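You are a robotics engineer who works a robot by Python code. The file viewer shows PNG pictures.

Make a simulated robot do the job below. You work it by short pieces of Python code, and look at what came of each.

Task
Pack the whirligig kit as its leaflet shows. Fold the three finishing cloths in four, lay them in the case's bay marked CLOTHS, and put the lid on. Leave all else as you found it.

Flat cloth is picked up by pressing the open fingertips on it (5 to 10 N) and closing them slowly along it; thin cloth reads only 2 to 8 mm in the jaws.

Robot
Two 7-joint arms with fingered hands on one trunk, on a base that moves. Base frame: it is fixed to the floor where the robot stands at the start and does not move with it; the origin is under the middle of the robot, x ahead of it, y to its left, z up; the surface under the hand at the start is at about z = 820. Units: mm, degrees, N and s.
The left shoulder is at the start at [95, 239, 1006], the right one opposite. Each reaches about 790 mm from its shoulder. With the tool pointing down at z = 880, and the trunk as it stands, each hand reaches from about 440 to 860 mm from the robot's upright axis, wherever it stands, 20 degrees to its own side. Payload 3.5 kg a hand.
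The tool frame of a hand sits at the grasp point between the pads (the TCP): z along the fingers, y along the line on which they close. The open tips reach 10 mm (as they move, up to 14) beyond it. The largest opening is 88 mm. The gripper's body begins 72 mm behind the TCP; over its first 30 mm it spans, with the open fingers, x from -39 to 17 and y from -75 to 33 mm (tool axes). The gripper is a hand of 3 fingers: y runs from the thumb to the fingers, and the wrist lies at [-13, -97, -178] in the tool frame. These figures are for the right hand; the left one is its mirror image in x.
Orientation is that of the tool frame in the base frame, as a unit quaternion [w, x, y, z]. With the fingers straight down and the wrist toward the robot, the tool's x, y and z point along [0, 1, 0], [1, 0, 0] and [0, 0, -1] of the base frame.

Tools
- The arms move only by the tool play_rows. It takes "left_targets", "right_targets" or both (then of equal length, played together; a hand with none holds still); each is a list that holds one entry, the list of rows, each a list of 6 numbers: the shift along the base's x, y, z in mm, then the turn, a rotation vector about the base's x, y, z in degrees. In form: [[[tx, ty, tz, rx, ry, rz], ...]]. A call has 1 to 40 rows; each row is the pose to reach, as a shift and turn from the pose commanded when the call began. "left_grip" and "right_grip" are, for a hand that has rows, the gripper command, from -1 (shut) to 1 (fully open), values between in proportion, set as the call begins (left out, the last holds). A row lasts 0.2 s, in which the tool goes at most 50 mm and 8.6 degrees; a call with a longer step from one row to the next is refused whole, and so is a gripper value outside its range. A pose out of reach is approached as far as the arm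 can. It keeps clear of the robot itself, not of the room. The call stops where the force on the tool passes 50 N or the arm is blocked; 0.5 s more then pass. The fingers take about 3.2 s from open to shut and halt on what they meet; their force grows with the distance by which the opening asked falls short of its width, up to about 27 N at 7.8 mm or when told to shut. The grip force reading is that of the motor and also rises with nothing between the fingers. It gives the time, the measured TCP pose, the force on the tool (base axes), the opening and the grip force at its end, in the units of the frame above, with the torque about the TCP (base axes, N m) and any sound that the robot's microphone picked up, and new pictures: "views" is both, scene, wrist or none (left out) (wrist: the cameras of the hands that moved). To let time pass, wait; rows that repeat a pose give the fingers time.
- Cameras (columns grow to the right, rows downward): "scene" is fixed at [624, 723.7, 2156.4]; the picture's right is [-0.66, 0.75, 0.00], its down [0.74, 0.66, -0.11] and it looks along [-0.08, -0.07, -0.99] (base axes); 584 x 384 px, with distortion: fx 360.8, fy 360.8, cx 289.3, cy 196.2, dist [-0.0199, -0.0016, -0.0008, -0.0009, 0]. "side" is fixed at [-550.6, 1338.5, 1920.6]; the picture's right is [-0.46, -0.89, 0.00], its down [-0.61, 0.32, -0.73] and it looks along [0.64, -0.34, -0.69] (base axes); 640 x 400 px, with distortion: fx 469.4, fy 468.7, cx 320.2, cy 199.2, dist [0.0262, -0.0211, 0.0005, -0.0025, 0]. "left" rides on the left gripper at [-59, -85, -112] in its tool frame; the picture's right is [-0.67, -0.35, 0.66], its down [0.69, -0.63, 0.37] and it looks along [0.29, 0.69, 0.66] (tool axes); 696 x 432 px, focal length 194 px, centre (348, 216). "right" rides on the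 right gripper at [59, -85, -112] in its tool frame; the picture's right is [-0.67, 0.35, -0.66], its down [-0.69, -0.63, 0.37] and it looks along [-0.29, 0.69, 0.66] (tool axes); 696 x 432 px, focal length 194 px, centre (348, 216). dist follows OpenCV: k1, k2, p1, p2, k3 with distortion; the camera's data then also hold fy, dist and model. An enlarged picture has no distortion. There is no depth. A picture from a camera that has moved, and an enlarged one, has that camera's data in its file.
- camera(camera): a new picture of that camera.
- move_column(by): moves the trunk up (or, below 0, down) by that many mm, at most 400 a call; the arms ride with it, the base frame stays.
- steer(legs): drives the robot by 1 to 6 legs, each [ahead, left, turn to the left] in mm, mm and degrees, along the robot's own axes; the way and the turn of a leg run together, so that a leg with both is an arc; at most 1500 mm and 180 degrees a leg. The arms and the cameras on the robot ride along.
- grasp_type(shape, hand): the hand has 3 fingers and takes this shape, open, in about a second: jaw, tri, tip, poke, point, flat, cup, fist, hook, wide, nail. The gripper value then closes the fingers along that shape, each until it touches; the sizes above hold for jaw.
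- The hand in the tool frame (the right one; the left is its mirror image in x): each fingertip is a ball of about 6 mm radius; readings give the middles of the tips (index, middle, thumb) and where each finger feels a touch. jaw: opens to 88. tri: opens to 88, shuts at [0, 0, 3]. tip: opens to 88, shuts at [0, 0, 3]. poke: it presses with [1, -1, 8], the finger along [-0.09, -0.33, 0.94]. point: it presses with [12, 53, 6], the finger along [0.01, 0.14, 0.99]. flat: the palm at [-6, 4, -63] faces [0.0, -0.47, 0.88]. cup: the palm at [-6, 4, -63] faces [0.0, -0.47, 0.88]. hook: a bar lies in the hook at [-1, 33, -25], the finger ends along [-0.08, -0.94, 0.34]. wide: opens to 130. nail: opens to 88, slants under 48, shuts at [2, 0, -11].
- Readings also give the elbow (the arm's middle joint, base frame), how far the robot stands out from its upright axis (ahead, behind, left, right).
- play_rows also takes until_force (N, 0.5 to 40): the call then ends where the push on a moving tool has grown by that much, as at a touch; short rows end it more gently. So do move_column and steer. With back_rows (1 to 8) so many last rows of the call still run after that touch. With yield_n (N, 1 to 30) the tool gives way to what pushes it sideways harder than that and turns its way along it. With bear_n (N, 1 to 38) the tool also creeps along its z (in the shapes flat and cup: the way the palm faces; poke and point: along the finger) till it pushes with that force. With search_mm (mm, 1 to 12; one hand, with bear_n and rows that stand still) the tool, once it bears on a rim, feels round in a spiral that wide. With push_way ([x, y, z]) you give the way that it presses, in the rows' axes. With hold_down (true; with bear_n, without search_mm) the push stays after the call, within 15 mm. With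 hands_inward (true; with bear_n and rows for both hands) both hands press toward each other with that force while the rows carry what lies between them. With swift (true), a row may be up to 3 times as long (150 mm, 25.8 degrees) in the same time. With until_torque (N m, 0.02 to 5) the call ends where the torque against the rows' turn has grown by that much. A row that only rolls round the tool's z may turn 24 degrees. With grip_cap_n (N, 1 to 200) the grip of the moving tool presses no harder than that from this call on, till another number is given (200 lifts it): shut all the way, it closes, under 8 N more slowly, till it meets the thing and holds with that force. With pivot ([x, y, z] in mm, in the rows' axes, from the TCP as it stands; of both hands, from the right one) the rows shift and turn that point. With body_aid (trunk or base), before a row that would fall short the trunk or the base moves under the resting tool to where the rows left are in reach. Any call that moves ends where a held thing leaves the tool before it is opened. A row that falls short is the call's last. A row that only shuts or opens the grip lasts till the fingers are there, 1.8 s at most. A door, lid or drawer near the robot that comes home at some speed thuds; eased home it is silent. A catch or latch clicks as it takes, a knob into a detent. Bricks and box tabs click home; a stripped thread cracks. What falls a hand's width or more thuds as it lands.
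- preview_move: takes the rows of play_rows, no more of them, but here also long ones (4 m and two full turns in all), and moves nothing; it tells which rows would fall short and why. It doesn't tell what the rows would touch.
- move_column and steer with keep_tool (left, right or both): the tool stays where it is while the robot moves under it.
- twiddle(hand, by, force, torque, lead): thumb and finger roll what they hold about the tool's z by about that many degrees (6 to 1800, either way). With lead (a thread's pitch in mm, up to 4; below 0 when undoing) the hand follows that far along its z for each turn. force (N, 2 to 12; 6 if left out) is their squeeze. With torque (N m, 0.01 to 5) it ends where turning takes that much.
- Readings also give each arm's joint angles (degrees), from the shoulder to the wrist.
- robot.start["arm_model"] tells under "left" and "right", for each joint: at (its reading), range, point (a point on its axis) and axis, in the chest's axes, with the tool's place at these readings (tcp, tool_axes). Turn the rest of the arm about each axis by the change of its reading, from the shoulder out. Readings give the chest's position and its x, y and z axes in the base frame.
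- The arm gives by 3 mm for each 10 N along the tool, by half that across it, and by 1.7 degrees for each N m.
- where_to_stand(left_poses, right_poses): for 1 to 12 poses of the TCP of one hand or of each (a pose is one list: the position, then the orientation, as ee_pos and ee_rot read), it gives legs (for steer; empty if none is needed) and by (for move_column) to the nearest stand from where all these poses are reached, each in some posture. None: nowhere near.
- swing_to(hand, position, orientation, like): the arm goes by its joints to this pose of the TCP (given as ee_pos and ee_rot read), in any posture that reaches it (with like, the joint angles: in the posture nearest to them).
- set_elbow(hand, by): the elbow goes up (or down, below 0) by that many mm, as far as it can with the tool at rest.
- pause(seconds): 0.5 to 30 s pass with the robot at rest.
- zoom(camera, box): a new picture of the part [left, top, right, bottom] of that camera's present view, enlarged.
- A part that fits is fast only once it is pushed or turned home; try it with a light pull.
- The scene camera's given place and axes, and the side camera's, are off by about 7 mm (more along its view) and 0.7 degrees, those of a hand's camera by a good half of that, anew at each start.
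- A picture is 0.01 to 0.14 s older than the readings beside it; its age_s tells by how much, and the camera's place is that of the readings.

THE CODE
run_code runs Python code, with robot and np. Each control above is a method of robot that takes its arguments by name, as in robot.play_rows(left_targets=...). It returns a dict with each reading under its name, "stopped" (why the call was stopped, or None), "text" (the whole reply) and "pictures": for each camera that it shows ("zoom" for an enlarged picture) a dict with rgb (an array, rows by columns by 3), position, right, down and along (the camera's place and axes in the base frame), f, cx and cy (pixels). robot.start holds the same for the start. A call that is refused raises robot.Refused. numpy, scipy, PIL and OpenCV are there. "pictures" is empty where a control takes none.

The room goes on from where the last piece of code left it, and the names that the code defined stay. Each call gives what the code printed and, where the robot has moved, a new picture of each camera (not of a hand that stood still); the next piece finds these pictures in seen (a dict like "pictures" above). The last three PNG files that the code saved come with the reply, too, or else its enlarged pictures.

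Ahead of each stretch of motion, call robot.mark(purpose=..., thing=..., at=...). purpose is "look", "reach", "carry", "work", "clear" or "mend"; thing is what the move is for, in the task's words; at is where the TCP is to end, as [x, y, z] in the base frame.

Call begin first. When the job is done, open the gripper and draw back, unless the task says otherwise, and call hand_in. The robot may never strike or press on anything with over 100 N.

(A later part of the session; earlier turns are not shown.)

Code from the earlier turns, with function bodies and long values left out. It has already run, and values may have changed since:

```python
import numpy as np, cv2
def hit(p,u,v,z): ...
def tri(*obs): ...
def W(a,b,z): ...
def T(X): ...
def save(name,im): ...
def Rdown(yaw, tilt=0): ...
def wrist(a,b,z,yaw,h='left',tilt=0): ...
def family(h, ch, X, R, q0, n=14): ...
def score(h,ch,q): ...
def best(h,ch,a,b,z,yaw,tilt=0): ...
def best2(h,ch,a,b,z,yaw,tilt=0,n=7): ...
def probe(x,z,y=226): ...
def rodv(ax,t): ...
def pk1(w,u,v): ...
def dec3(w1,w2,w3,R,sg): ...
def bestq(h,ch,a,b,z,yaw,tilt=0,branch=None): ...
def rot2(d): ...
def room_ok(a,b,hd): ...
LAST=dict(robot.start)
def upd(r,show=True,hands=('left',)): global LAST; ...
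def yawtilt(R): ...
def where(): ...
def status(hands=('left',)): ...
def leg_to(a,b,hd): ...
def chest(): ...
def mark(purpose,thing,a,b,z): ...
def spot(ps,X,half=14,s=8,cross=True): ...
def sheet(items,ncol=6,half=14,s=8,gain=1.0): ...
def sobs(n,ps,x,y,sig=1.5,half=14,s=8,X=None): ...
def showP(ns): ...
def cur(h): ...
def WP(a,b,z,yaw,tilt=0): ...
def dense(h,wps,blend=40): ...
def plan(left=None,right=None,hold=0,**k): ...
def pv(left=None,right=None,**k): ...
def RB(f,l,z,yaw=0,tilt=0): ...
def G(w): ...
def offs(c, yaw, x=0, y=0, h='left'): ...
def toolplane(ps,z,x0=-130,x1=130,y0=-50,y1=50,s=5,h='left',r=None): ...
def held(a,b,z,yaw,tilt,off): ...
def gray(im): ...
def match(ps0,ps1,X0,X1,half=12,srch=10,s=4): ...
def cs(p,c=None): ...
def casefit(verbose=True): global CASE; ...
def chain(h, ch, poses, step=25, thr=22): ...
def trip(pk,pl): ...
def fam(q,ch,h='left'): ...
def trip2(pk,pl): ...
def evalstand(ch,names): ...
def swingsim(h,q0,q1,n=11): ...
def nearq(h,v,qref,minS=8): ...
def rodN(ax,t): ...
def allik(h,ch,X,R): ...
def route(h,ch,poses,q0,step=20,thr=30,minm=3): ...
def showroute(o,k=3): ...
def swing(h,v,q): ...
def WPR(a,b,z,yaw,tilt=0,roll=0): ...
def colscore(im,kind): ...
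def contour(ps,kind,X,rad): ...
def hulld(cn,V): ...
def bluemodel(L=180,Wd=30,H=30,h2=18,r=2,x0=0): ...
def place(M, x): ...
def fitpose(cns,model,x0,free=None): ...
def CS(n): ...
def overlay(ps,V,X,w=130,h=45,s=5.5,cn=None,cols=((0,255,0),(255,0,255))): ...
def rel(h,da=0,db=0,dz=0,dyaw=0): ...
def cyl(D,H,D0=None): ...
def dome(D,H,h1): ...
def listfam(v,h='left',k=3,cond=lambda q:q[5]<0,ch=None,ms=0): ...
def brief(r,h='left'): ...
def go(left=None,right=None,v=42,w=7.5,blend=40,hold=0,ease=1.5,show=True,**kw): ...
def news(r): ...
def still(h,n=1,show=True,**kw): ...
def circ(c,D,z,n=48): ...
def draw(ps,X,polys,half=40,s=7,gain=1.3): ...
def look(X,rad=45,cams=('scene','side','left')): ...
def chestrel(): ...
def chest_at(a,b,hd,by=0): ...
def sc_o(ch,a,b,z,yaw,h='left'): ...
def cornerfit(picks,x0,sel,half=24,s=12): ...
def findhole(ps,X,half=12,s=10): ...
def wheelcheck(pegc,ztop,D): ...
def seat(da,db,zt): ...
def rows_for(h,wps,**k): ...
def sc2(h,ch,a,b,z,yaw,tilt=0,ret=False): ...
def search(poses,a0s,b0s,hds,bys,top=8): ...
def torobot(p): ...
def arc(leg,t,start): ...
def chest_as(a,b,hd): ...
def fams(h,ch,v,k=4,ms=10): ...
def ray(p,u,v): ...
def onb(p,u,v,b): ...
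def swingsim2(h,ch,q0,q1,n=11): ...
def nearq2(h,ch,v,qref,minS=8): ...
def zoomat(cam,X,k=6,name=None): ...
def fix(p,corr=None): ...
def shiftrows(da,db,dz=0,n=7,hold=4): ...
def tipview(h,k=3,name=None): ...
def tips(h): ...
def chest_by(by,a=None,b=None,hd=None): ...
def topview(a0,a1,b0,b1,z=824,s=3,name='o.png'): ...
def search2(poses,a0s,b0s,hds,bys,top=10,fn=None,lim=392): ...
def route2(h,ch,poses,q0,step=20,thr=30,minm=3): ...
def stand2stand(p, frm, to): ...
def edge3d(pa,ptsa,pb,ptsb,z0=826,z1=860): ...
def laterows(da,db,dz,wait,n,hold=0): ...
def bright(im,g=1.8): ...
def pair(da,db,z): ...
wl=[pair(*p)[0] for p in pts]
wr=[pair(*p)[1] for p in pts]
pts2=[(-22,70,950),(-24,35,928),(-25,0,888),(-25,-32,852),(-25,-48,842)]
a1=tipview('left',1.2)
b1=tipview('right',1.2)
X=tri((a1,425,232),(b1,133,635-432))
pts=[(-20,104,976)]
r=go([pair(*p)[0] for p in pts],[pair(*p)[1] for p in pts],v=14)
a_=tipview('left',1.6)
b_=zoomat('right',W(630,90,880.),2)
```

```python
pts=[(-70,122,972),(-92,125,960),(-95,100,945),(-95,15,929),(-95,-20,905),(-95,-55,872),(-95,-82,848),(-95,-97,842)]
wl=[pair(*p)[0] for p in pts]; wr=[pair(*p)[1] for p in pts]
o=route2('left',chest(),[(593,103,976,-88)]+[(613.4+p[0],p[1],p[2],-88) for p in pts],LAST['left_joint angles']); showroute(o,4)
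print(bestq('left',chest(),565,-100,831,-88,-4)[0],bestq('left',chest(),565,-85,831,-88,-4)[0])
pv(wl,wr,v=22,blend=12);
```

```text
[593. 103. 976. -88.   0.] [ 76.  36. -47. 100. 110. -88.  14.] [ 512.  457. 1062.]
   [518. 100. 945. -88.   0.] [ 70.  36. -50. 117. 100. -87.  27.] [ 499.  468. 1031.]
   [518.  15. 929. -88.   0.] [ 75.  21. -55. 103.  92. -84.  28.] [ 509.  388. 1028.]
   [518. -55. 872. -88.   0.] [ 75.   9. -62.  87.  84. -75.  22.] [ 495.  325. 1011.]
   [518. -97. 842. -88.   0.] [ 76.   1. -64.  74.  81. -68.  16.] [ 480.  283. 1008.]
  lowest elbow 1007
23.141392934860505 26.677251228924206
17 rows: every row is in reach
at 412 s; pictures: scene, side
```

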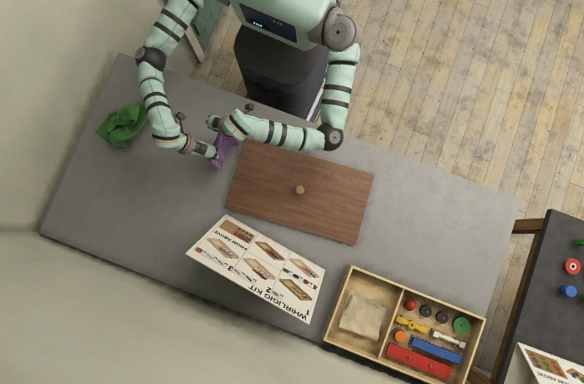

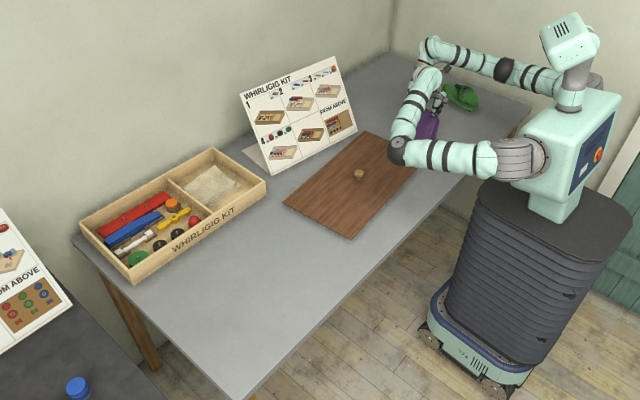

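```python
pts=[(-70,122,972),(-92,125,960),(-95,100,945),(-95,15,929),(-95,-8,915)]
mark('work','purple finishing cloth',518,-97,842)
r=go([pair(*p)[0] for p in pts],[pair(*p)[1] for p in pts],v=22,blend=12)
a_=tipview('left',1.3); b_=tipview('right',1.3); save('tips.png',bright(np.vstack([a_['rgb'],b_['rgb']]),1.5))
save('o.png',bright(topview(460,700,-120,150,824,2.5),1.6))
```

```text
t 414.6 stopped: None base [132.1 159.9  -3.5] chest z 1130.4
  left [517.8  -9.2 914.8] yaw/tilt/roll (np.float64(-88.0), -0.2, -0.2) F [ 2.6 -0.9 -0.4] w 0.0 gf 7.5 q [ 74  16 -56  99  89 -84  27] elbow [ 502.  366. 1017.]
  right [612.6  -2.3 914.5] yaw/tilt/roll (np.float64(93.1), 0.2, -0.2) F [-2.1  0.4 -0.3] w 0.0 gf 6.8 q [ 60  50 -39  96 126 -95 -20] elbow [ 407. -273. 1033.]
at 415 s; pictures: scene, right, left, side, tips.png, o.png
```

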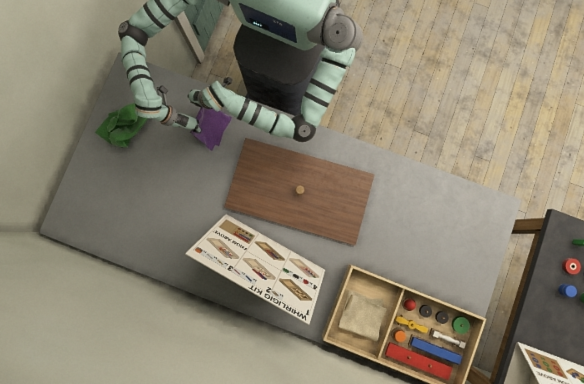

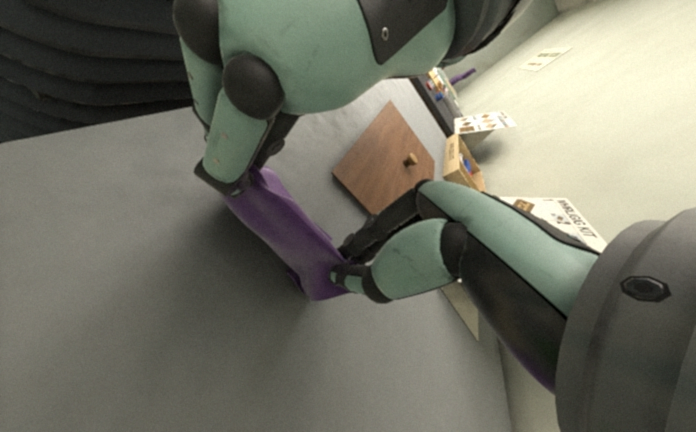

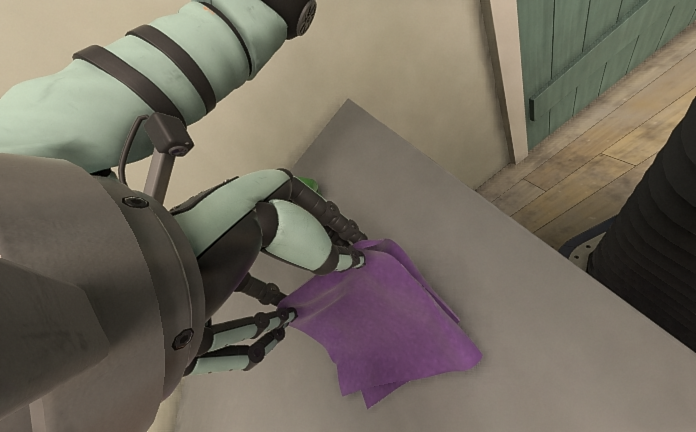

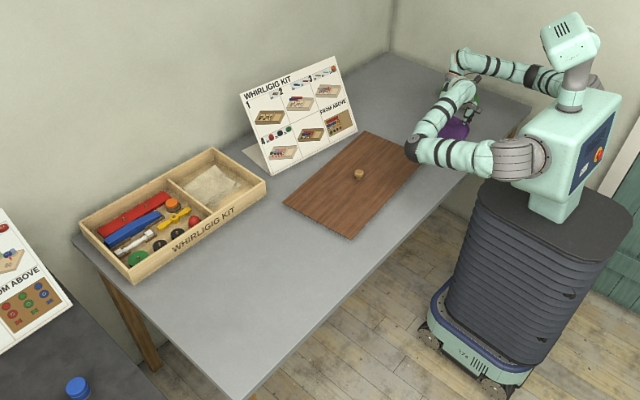

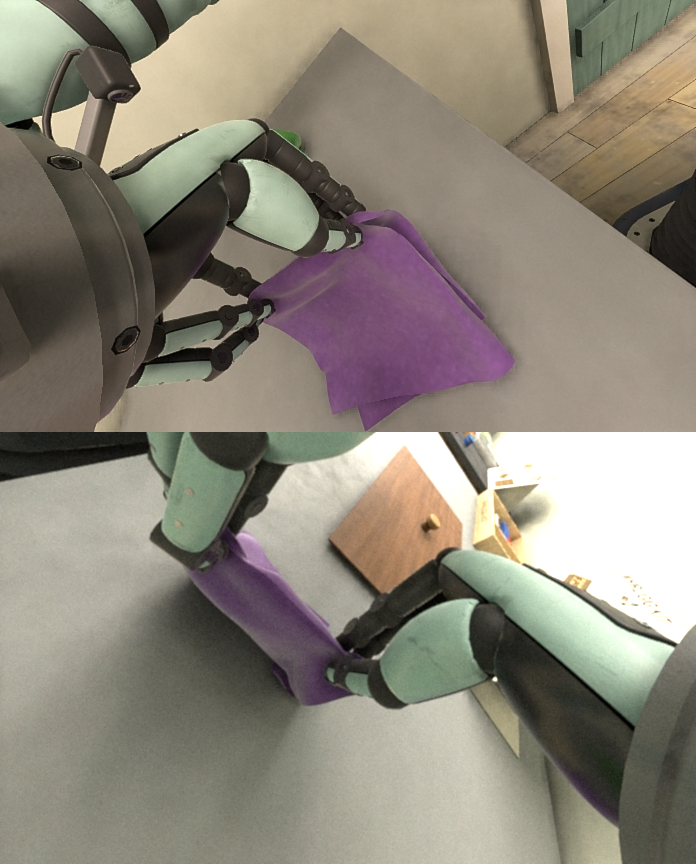

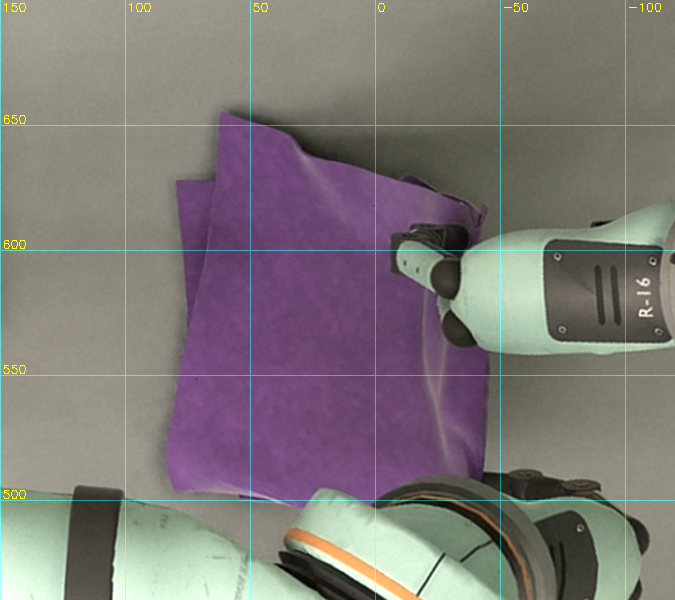

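```python
pts=[(-95,-40,885),(-95,-68,856),(-95,-86,842)]
r=go([pair(*p)[0] for p in pts],[pair(*p)[1] for p in pts],v=20,blend=12)
a_=tipview('left',1.3); b_=tipview('right',1.3); save('tips.png',bright(np.vstack([a_['rgb'],b_['rgb']]),1.5))
mark('clear','purple finishing cloth',540,-40,880)
still(['left','right'],5,left_grip=G(26),right_grip=G(26))
wl=[WP(518,-86,868,-88),WP(520,-20,900,-88),WP(545,90,905,-88)]
wr=[WP(613,-79,868,93),WP(620,-120,925,75),WP(570,-150,960,45)]
pv(wl,wr,v=28,blend=15)
r=go(wl,wr,v=28,blend=15)
save('o.png',bright(topview(460,700,-130,120,824,3),1.6))
a_=zoomat('left',W(565,-20,826.),2.2); b_=zoomat('right',W(565,-20,826.),2.2); save('t2.png',bright(np.vstack([a_['rgb'],b_['rgb']]),1.5))
```

```text
t 417.2 stopped: None base [132.1 159.9  -3.5] chest z 1130.5
  left [518.9 -86.1 841.9] yaw/tilt/roll (np.float64(-87.6), 0.2, 0.3) F [1.7 0.5 0.2] w 0.0 gf 7.0 q [ 72   1 -60  78  78 -74  17] elbow [473. 295. 991.]
  right [613.3 -78.4 842.5] yaw/tilt/roll (np.float64(93.1), -0.0, 0.4) F [-3.2 -0.4  0.2] w 0.0 gf 6.6 q [ 50  53 -36  89 126 -95 -36] elbow [ 369. -294. 1006.]
t 418.9 stopped: None base [132.1 159.9  -3.5] chest z 1130.4
  left [518.8 -85.9 841.8] yaw/tilt/roll (np.float64(-87.6), 0.2, 0.3) F [ 0.1  0.4 -0.3] w 26.0 gf 0.0 q [ 72   1 -60  78  78 -74  17] elbow [473. 295. 990.]
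  right [613.6 -78.2 842.5] yaw/tilt/roll (np.float64(93.1), -0.0, 0.4) F [-1.4 -0.4  0.2] w 26.9 gf 0.0 q [ 50  53 -36  89 126 -95 -36] elbow [ 369. -294. 1006.]
9 rows: every row is in reach
t 421.1 stopped: None base [132.1 159.9  -3.5] chest z 1131.2
  left [544.8  90.4 905.5] yaw/tilt/roll (np.float64(-88.1), -0.0, -0.2) F [-0.3 -1.8 -3. ] w 26.0 gf 0.1 q [ 65  32 -50 109  96 -85  19] elbow [ 488.  457. 1004.]
  right [ 570.2 -149.3  960.2] yaw/tilt/roll (np.float64(45.0), 0.2, -0.2) F [-2.  -1.  -0.2] w 26.9 gf 0.0 q [ 36  84 -21 118 113 -69  10] elbow [ 264. -376. 1112.]
at 421 s; pictures: scene, right, left, side, tips.png, o.png, t2.png
```

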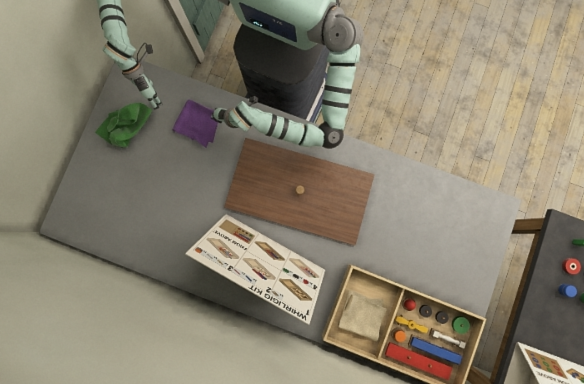

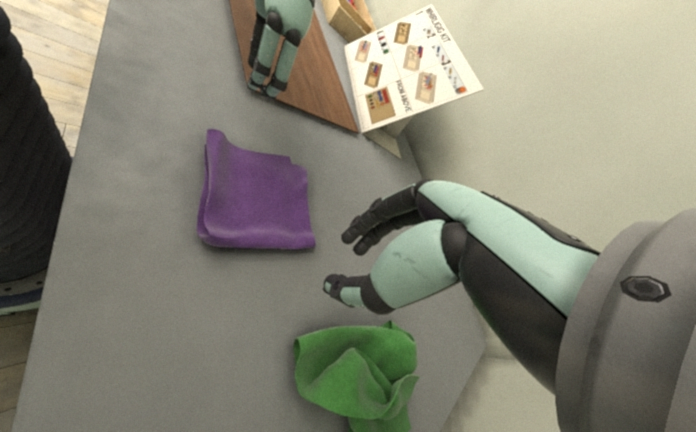

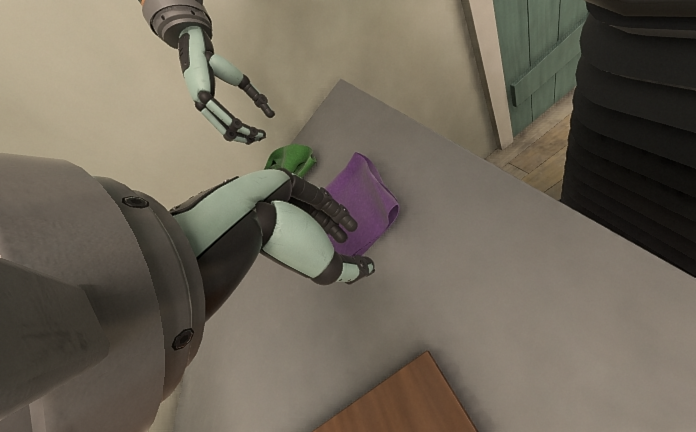

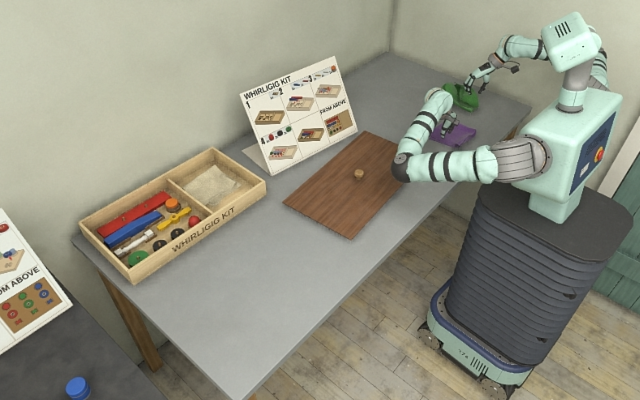

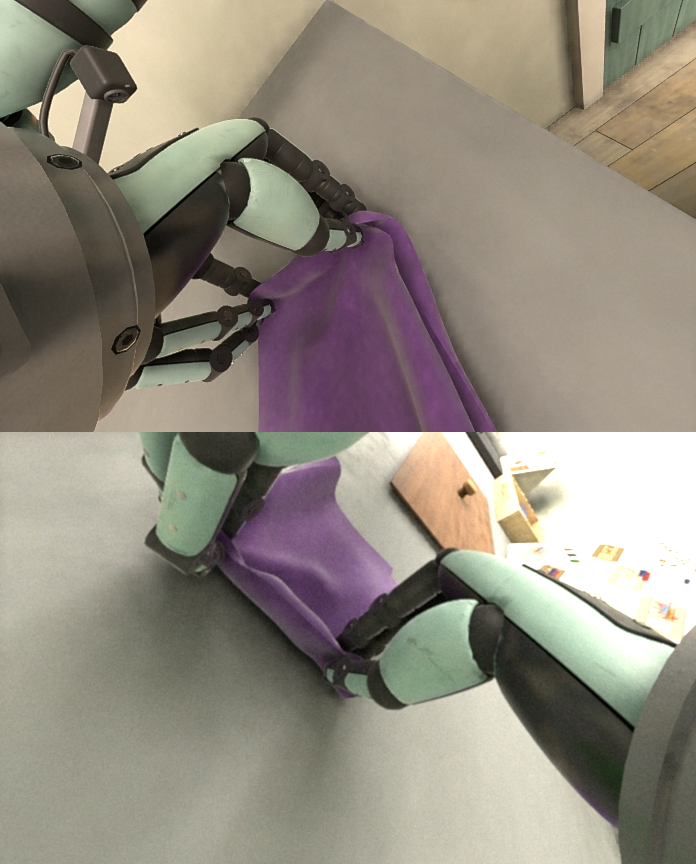

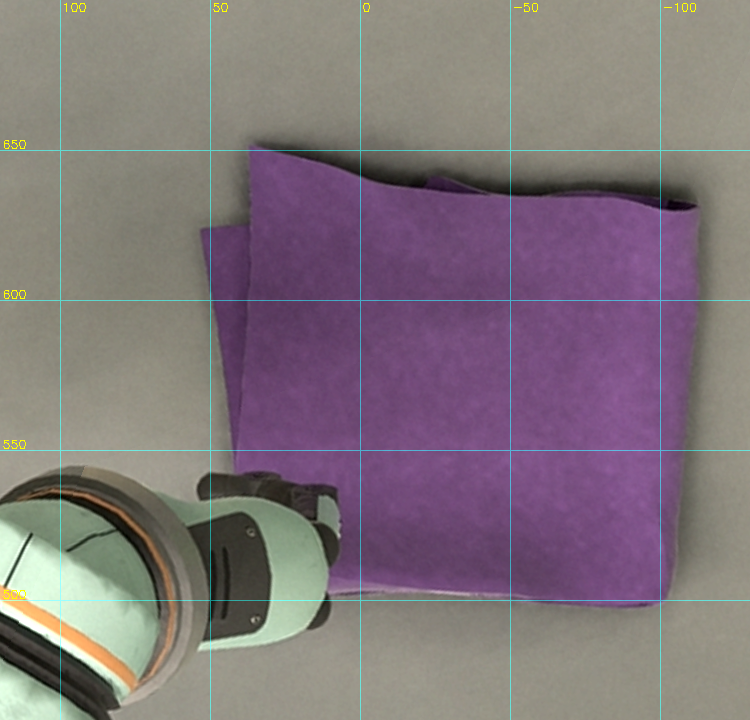

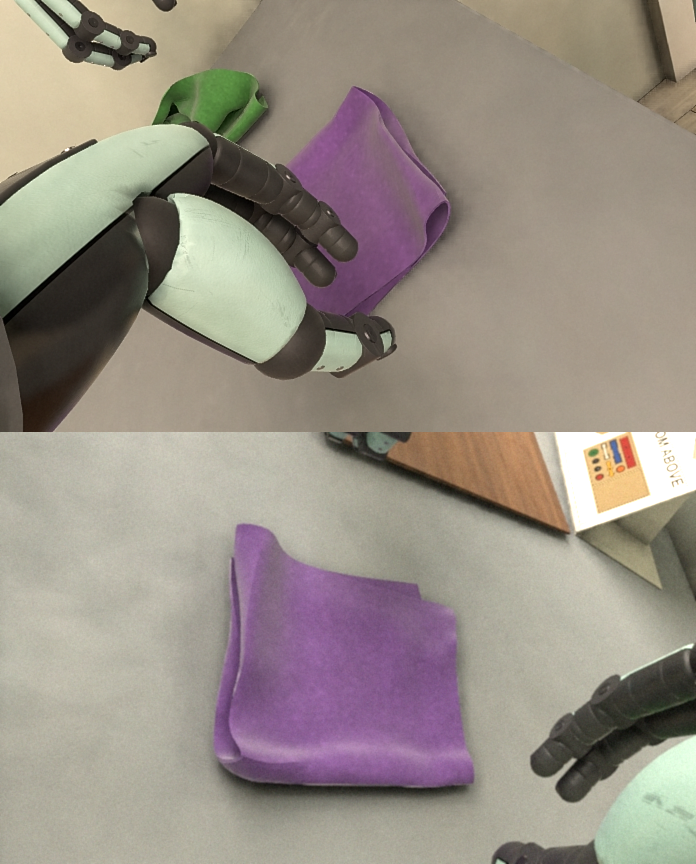

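```python
wl=[WP(562,-60,880,-92,-3),WP(565.5,-97.5,858,-94,-5),WP(565.5,-97.5,838,-94,-5)]
pv(wl,None,v=28,blend=12)
mark('reach','purple finishing cloth',565.5,-97.5,832)
r=go(wl,None,v=28,blend=12); print(tips('left'))
save('t1.png',bright(zoomat('right',W(566,-100,830.),4)['rgb'],1.5)); save('t2.png',bright(tipview('left',2)['rgb'],1.5))
```

```text
10 rows: every row is in reach
t 423.4 stopped: None base [132.1 159.9  -3.5] chest z 1131.0
  left [566.1 -97.6 837.9] yaw/tilt/roll (np.float64(-94.1), -5.1, -0.0) F [ 0.3 -1.4 -1.8] w 26.0 gf 0.1 q [ 83  -4 -62  53  95 -71  -4] elbow [ 475.  251. 1038.]
[[ 559.7 -115.9  832.5]
 [ 574.1 -117.4  831.9]
 [ 567.2  -77.2  836.6]]
at 423 s; pictures: scene, left, side, t1.png, t2.png
```

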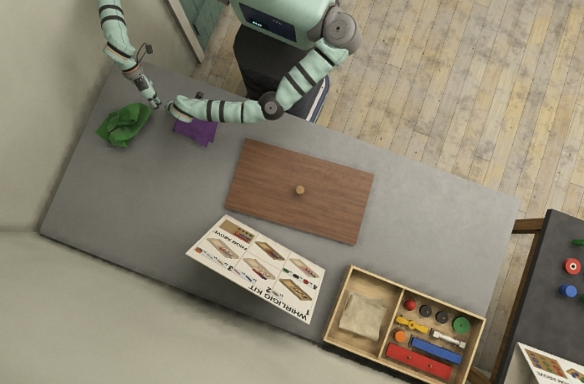

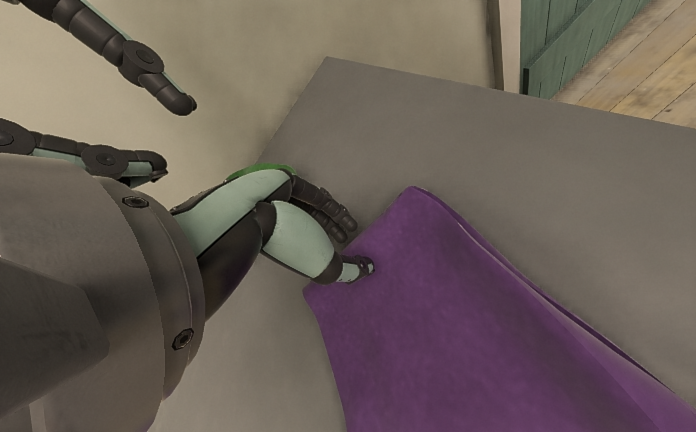

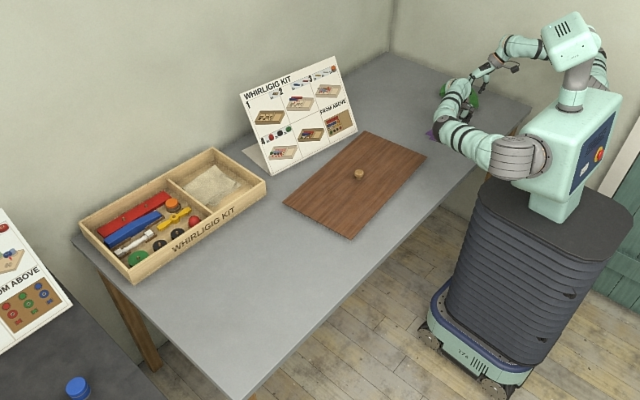

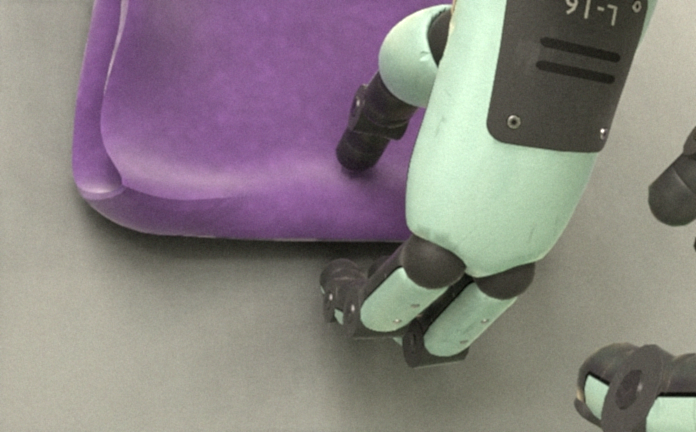

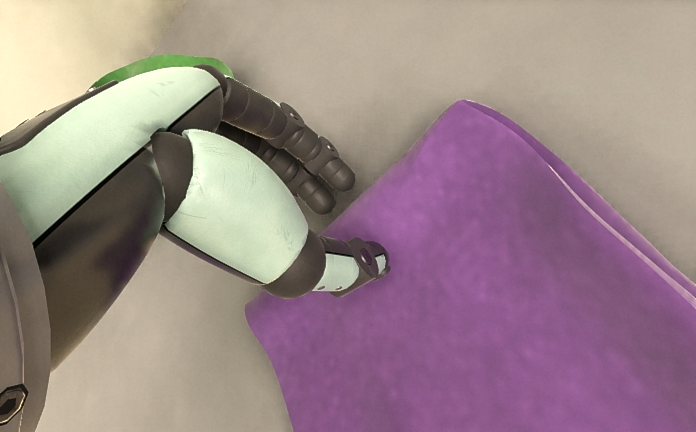

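```python
mark('work','purple finishing cloth',566,-97.5,831)
r=robot.play_rows(left_targets=shiftrows(0,0,-4,n=1,hold=3),bear_n=6); upd(r,True,['left']); print(tips('left'))
r=still('left',7,left_grip=-1,bear_n=6,grip_cap_n=8); print(r['left_fingertips'])
save('t1.png',bright(zoomat('right',W(566,-70,830.),3)['rgb'],1.5))
mark('carry','purple finishing cloth',437,704,1040)
wl=[WP(567,-70,855,-94,-4),WP(570,-20,915,-92,-2),WP(575,50,975,-86,0),WP(580,80,995,-80,0)]
wr=[WP(540,-165,965,42),WP(528,-160,968,38)]
r=go(wl,wr,v=26,blend=15); print(r['left_fingertips'])
save('t2.png',bright(tipview('left',1.4)['rgb'],1.5)); save('t3.png',bright(zoomat('right',W(580,80,925.),2.2)['rgb'],1.7))
```

```text
t 424.5 stopped: None base [132.1 159.9  -3.5] chest z 1131.0
  left [566.3 -97.9 831.8] yaw/tilt/roll (np.float64(-94.0), -4.8, -0.1) F [ 3.3 -2.8  8.7] w 25.5 gf 0.0 q [ 82  -5 -62  52  94 -70  -5] elbow [ 474.  250. 1035.]
[[ 560.  -116.4  826.9]
 [ 574.5 -117.3  827.1]
 [ 567.3  -77.5  830.4]]
t 427.8 stopped: None base [132.1 159.9  -3.5] chest z 1131.0
  left [566.  -97.7 831.5] yaw/tilt/roll (np.float64(-93.9), -5.1, -0.0) F [-0.  -2.3  5.8] w 0.0 gf 8.3 q [ 82  -5 -62  52  94 -70  -5] elbow [ 473.  249. 1035.]
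[[-6.8, 1.0, 3.0], [8.9, 2.3, 2.9], [-0.4, -10.6, 3.3]]
t 430.9 stopped: None base [132.1 159.9  -3.5] chest z 1130.8
  left [580.   80.1 992.6] yaw/tilt/roll (np.float64(-80.4), 0.1, 0.3) F [ 0.8 -1.  -1.1] w 0.0 gf 8.0 q [ 85  38 -57 104 105 -78  27] elbow [ 519.  454. 1110.]
  right [ 528.  -160.   967.8] yaw/tilt/roll (np.float64(37.7), -0.1, 0.1) F [-1.8 -1.2 -2.4] w 26.9 gf 0.1 q [ 20  99 -10 128 111 -56  16] elbow [ 215. -382. 1172.]
[[-6.5, 2.7, 3.0], [10.1, 2.1, 4.3], [0.7, -9.4, 2.7]]
at 432 s; pictures: scene, right, left, side, t1.png, t2.png, t3.png
```

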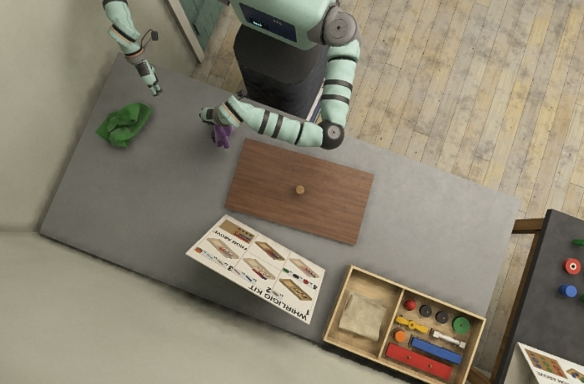

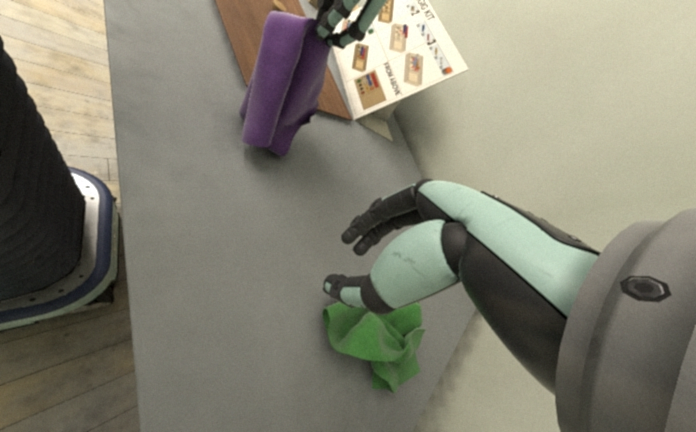

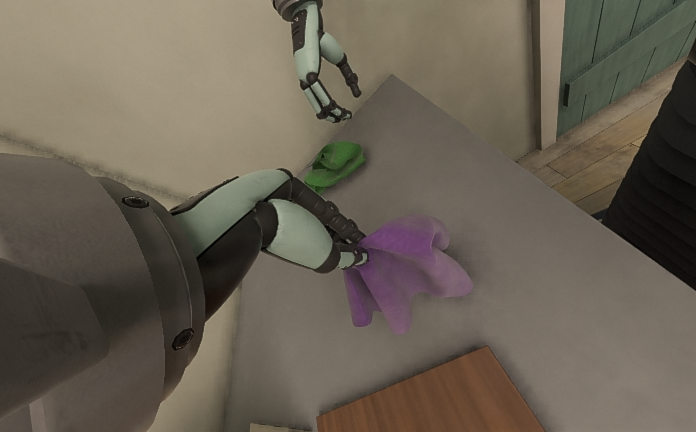

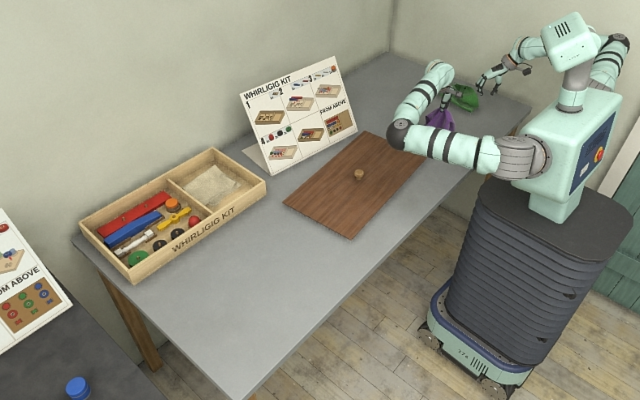

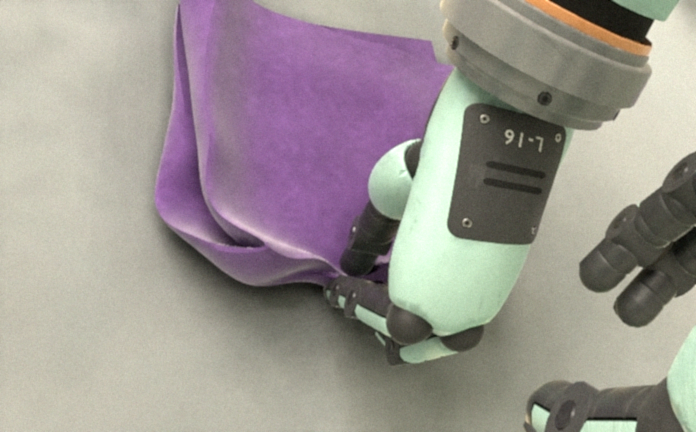

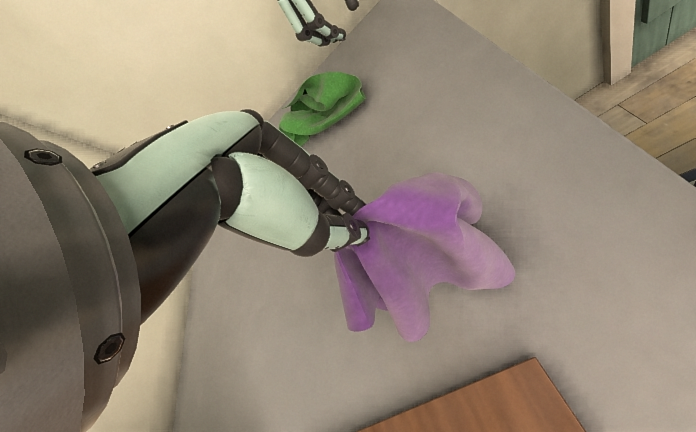

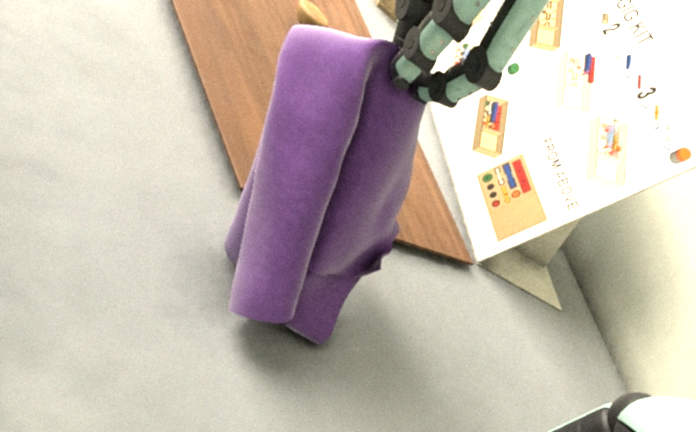

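```python
save('t1.png',bright(zoomat('scene',W(585,80,930.),8)['rgb'],1.7)); save('t2.png',bright(zoomat('side',W(585,80,920.),8)['rgb'],1.5)); save('t3.png',bright(zoomat('left',W(590,85,900.),3)['rgb'],1.6))
```

```text
at 432 s; pictures: t1.png, t2.png, t3.png
```

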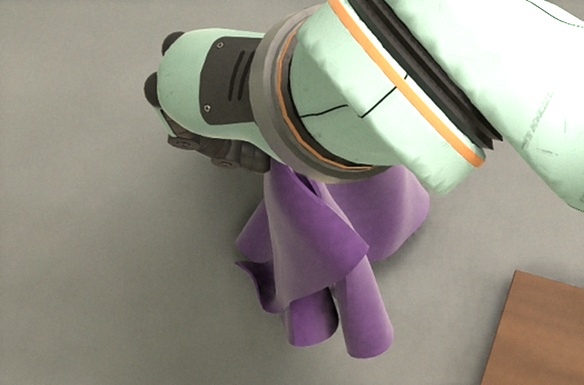

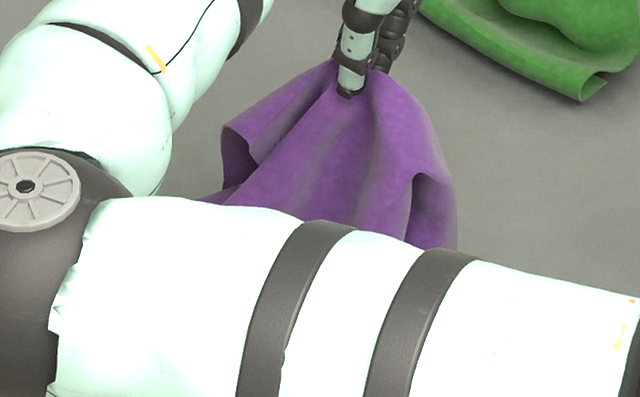

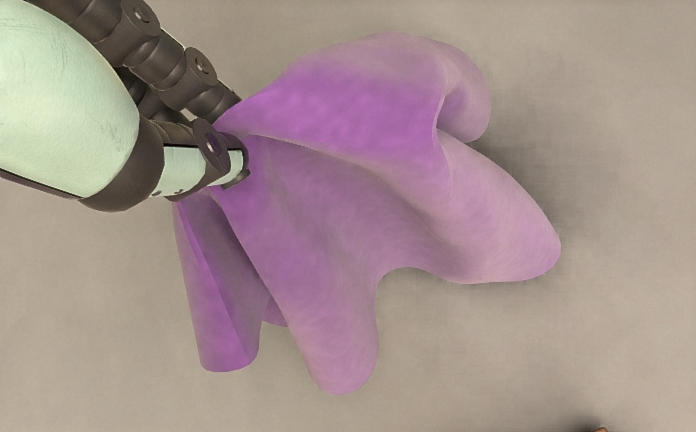

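```python
def sc_any(h,c,*v):
    Q,S,E=allik(h,c,W(*v[:3]),Rdown(*v[3:]))
    if len(Q)==0: return -99,None,None
    k=(Q[:,5]<0)&(Q[:,1]>0)&(Q[:,0]<125)
    if not k.any(): return -99,None,None
    i=np.where(k)[0][S[k].argmax()]; return S[i],Q[i],T(E[i])
for by in (-80,-110,-140,-170):
    for a0_ in (180,192):
        c=chest_by(by,a0_,793,0); out=[]
        for A,yaw,tilt in [(1010,25,25),(1030,25,25),(1030,20,30),(1050,20,30)]:
            out.append((round(sc_any('left',c,A,840,868,-yaw,tilt)[0]),round(sc_any('right',c,A,746,868,yaw,tilt)[0])))
        print(by,a0_,T(c[0]).round(),out)
print(robot.start['stands out'],robot.start['chest position'])
save('t1.png',zoomat('side',W(300,150,700.),3)['rgb'])
```

```text
-80 180 [ 242.  791. 1042.] [(16, 13), (-99, -99), (3, -2), (-99, -99)]
-80 192 [ 254.  791. 1042.] [(29, 27), (2, -2), (21, 18), (-99, -99)]
-110 180 [ 257.  791. 1007.] [(35, 33), (13, 10), (29, 26), (1, -5)]
-110 192 [ 269.  791. 1007.] [(45, 44), (28, 25), (40, 38), (20, 17)]
-140 180 [272. 791. 972.] [(48, 46), (31, 29), (43, 41), (25, 22)]
-140 192 [284. 791. 972.] [(56, 55), (42, 40), (52, 50), (37, 35)]
-170 180 [286. 791. 935.] [(50, 49), (42, 40), (49, 49), (38, 36)]
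-170 192 [298. 791. 935.] [(51, 50), (49, 48), (49, 49), (47, 45)]
[530.0, 250.0, 640.0, 320.0] [70.6, 1.8, 1008.7]
at 432 s; pictures: t1.png
```

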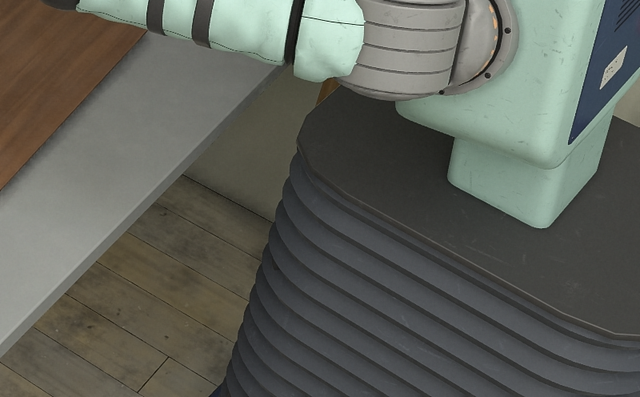

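```python
z_=zoomat('side',W(300,150,700.),3); a0,b0,h0=where()
for uv in [(297,150),(303,112),(322,178),(340,88)]:
    print(uv,[ (z,(rot2(-h0)@(T(hit(z_,*uv,z))[:2]-[a0,b0])).round()) for z in (780,820,860)])
for uv in [(100,243),(100,258)]: print(uv,[T(hit(z_,*uv,z)).round() for z in(820.4,800,790)])
save('t2.png',zoomat('side',W(413,900,780.),3)['rgb'])
```

```text
(297, 150) [(780, array([203.,  34.])), (820, array([188.,  77.])), (860, array([172., 121.]))]
(303, 112) [(780, array([234., -30.])), (820, array([217.,  16.])), (860, array([200.,  61.]))]
(322, 178) [(780, array([158.,  54.])), (820, array([144.,  97.])), (860, array([130., 140.]))]
(340, 88) [(780, array([ 225., -102.])), (820, array([208., -53.])), (860, array([192.,  -5.]))]
(100, 243) [array([412., 496., 820.]), array([421., 478., 800.]), array([425., 469., 790.])]
(100, 258) [array([401., 514., 820.]), array([408., 496., 800.]), array([412., 488., 790.])]
at 432 s; pictures: t2.png
```

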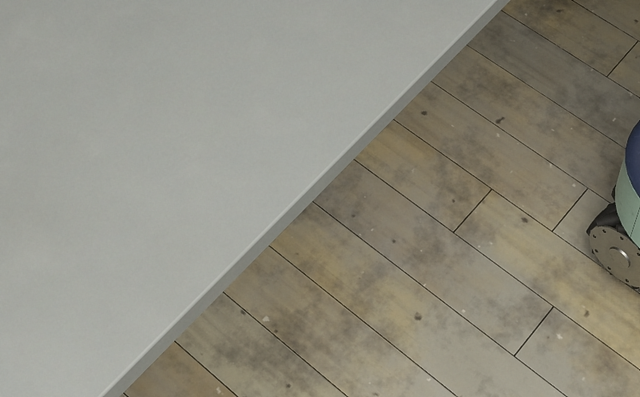

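```python
P_=[(580,80,993,-80,0),(520,50,1000,-45,0),(510,25,990,-25,0),(545,20,972,-15,0),(620,20,945,-6,0),(670,20,905,-3,0),(715,20,862,-2,0),(745,20,843,-2,0)]
o=route2('left',chest(),P_,LAST['left_joint angles']); showroute(o,3)
wl=[WP(*p) for p in P_[1:]]
pv(wl,None,v=24,blend=15);
```

```text
[580.  80. 993. -80.   0.] [ 84.  38. -56. 104. 105. -79.  27.] [ 519.  451. 1104.]
   [558.  69. 996. -67.   0.] [ 84.  35. -55. 111.  95. -86.  52.] [ 521.  440. 1099.]
   [535.  58. 998. -54.   0.] [ 88.  33. -59. 117.  89. -93.  78.] [ 526.  421. 1115.]
   [518.  45. 998. -41.   0.] [ 97.  31. -67. 118.  89. -98. 101.] [ 529.  394. 1153.]
   [512.  30. 992. -29.   0.] [110.  28. -79. 116.  91. -95. 120.] [ 521.  359. 1211.]
   [545.  20. 972. -15.   0.] [112.  23. -85. 107.  92. -97. 131.] [ 516.  330. 1216.]
   [620.  20. 945.  -6.   0.] [110.  20. -89.  91.  90. -92. 126.] [ 519.  321. 1194.]
   [670.  20. 905.  -3.   0.] [106.  16. -92.  77.  85. -84. 118.] [ 519.  307. 1165.]
   [715.  20. 862.  -2.   0.] [101.  10. -95.  61.  82. -74. 108.] [ 513.  287. 1131.]
   [745.  20. 843.  -2.   0.] [ 99.   5. -96.  47.  82. -68.  98.] [ 504.  267. 1111.]
  lowest elbow 1096
21 rows: every row is in reach
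at 432 s; pictures: scene, side
```

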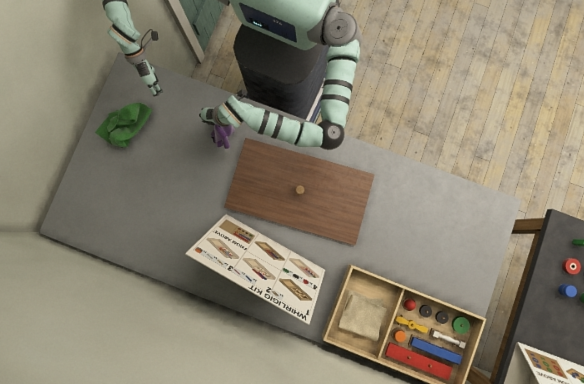

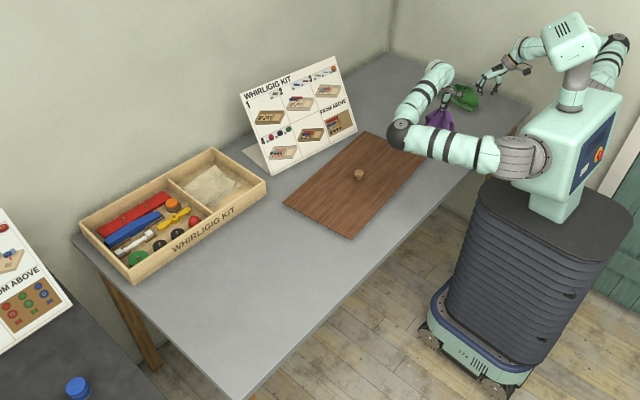

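```python
P_=[(525,60,1000,-45,0),(512,50,990,-25,0),(545,50,972,-15,0),(620,50,945,-6,0),(670,50,905,-3,0),(712,50,862,-2,0),(738,50,843,-2,0)]
wl=[WP(*p) for p in P_]
mark('mend','purple finishing cloth',738,50,843)
r=go(wl,None,v=24,blend=15)
save('o.png',bright(topview(560,790,-60,170,824,3),1.6))
save('t2.png',bright(tipview('left',1.0)['rgb'],1.5)); save('t3.png',bright(zoomat('right',W(680,50,830.),4)['rgb'],1.5))
```

```text
t 436.4 stopped: None base [132.1 159.9  -3.5] chest z 1130.8
  left [737.9  50.1 842.8] yaw/tilt/roll (np.float64(-1.9), 0.0, 0.0) F [ 0.3 -0.2 -1.7] w 0.0 gf 8.3 q [ 91  13 -83  61  71 -79 102] elbow [ 516.  320. 1088.]
at 437 s; pictures: scene, left, side, o.png, t2.png, t3.png
```

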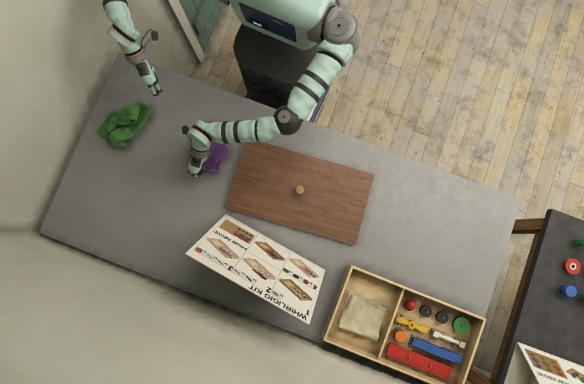

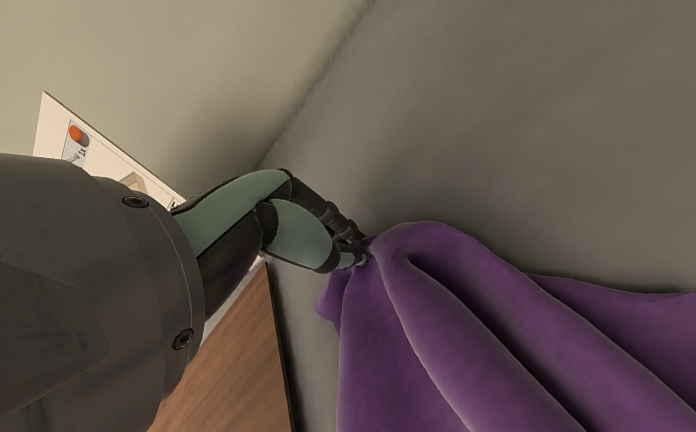

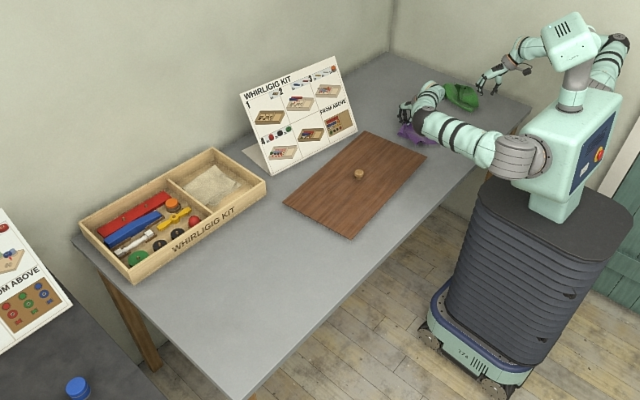

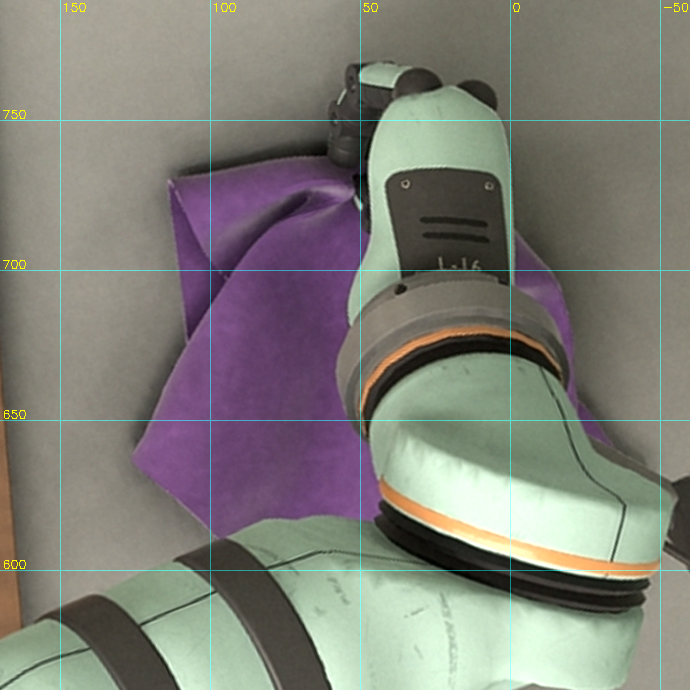

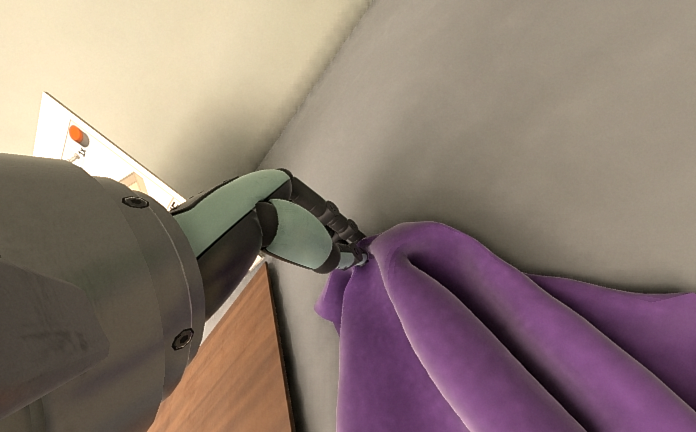

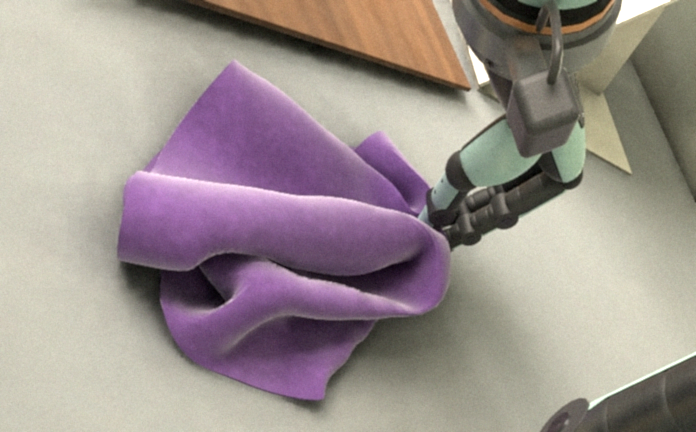

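```python
mark('mend','purple finishing cloth',715,150,900)
still('left',4,left_grip=G(26),show=False)
r=go([WP(738,52,885,-4),WP(722,120,905,-25),WP(712,150,900,-38)],None,v=26,blend=15,left_grip=G(34))
save('o.png',bright(topview(560,790,-70,170,830,3.5),1.7))
a_=zoomat('left',W(680,45,835.),2.3); b_=zoomat('right',W(680,45,835.),4.5); save('t2.png',bright(np.vstack([a_['rgb'],b_['rgb']]),1.6))
s_=zoomat('side',W(680,45,835.),8); save('t3.png',bright(s_['rgb'],1.5))
```

```text
t 440.1 stopped: None base [132.1 159.9  -3.5] chest z 1130.5
  left [712.3 150.7 900.8] yaw/tilt/roll (np.float64(-37.9), 0.2, 0.0) F [ 0.1 -1.6 -1.8] w 32.8 gf 0.2 q [ 86  44 -76  92  79 -62  58] elbow [ 515.  478. 1116.]
at 440 s; pictures: scene, left, side, o.png, t2.png, t3.png
```

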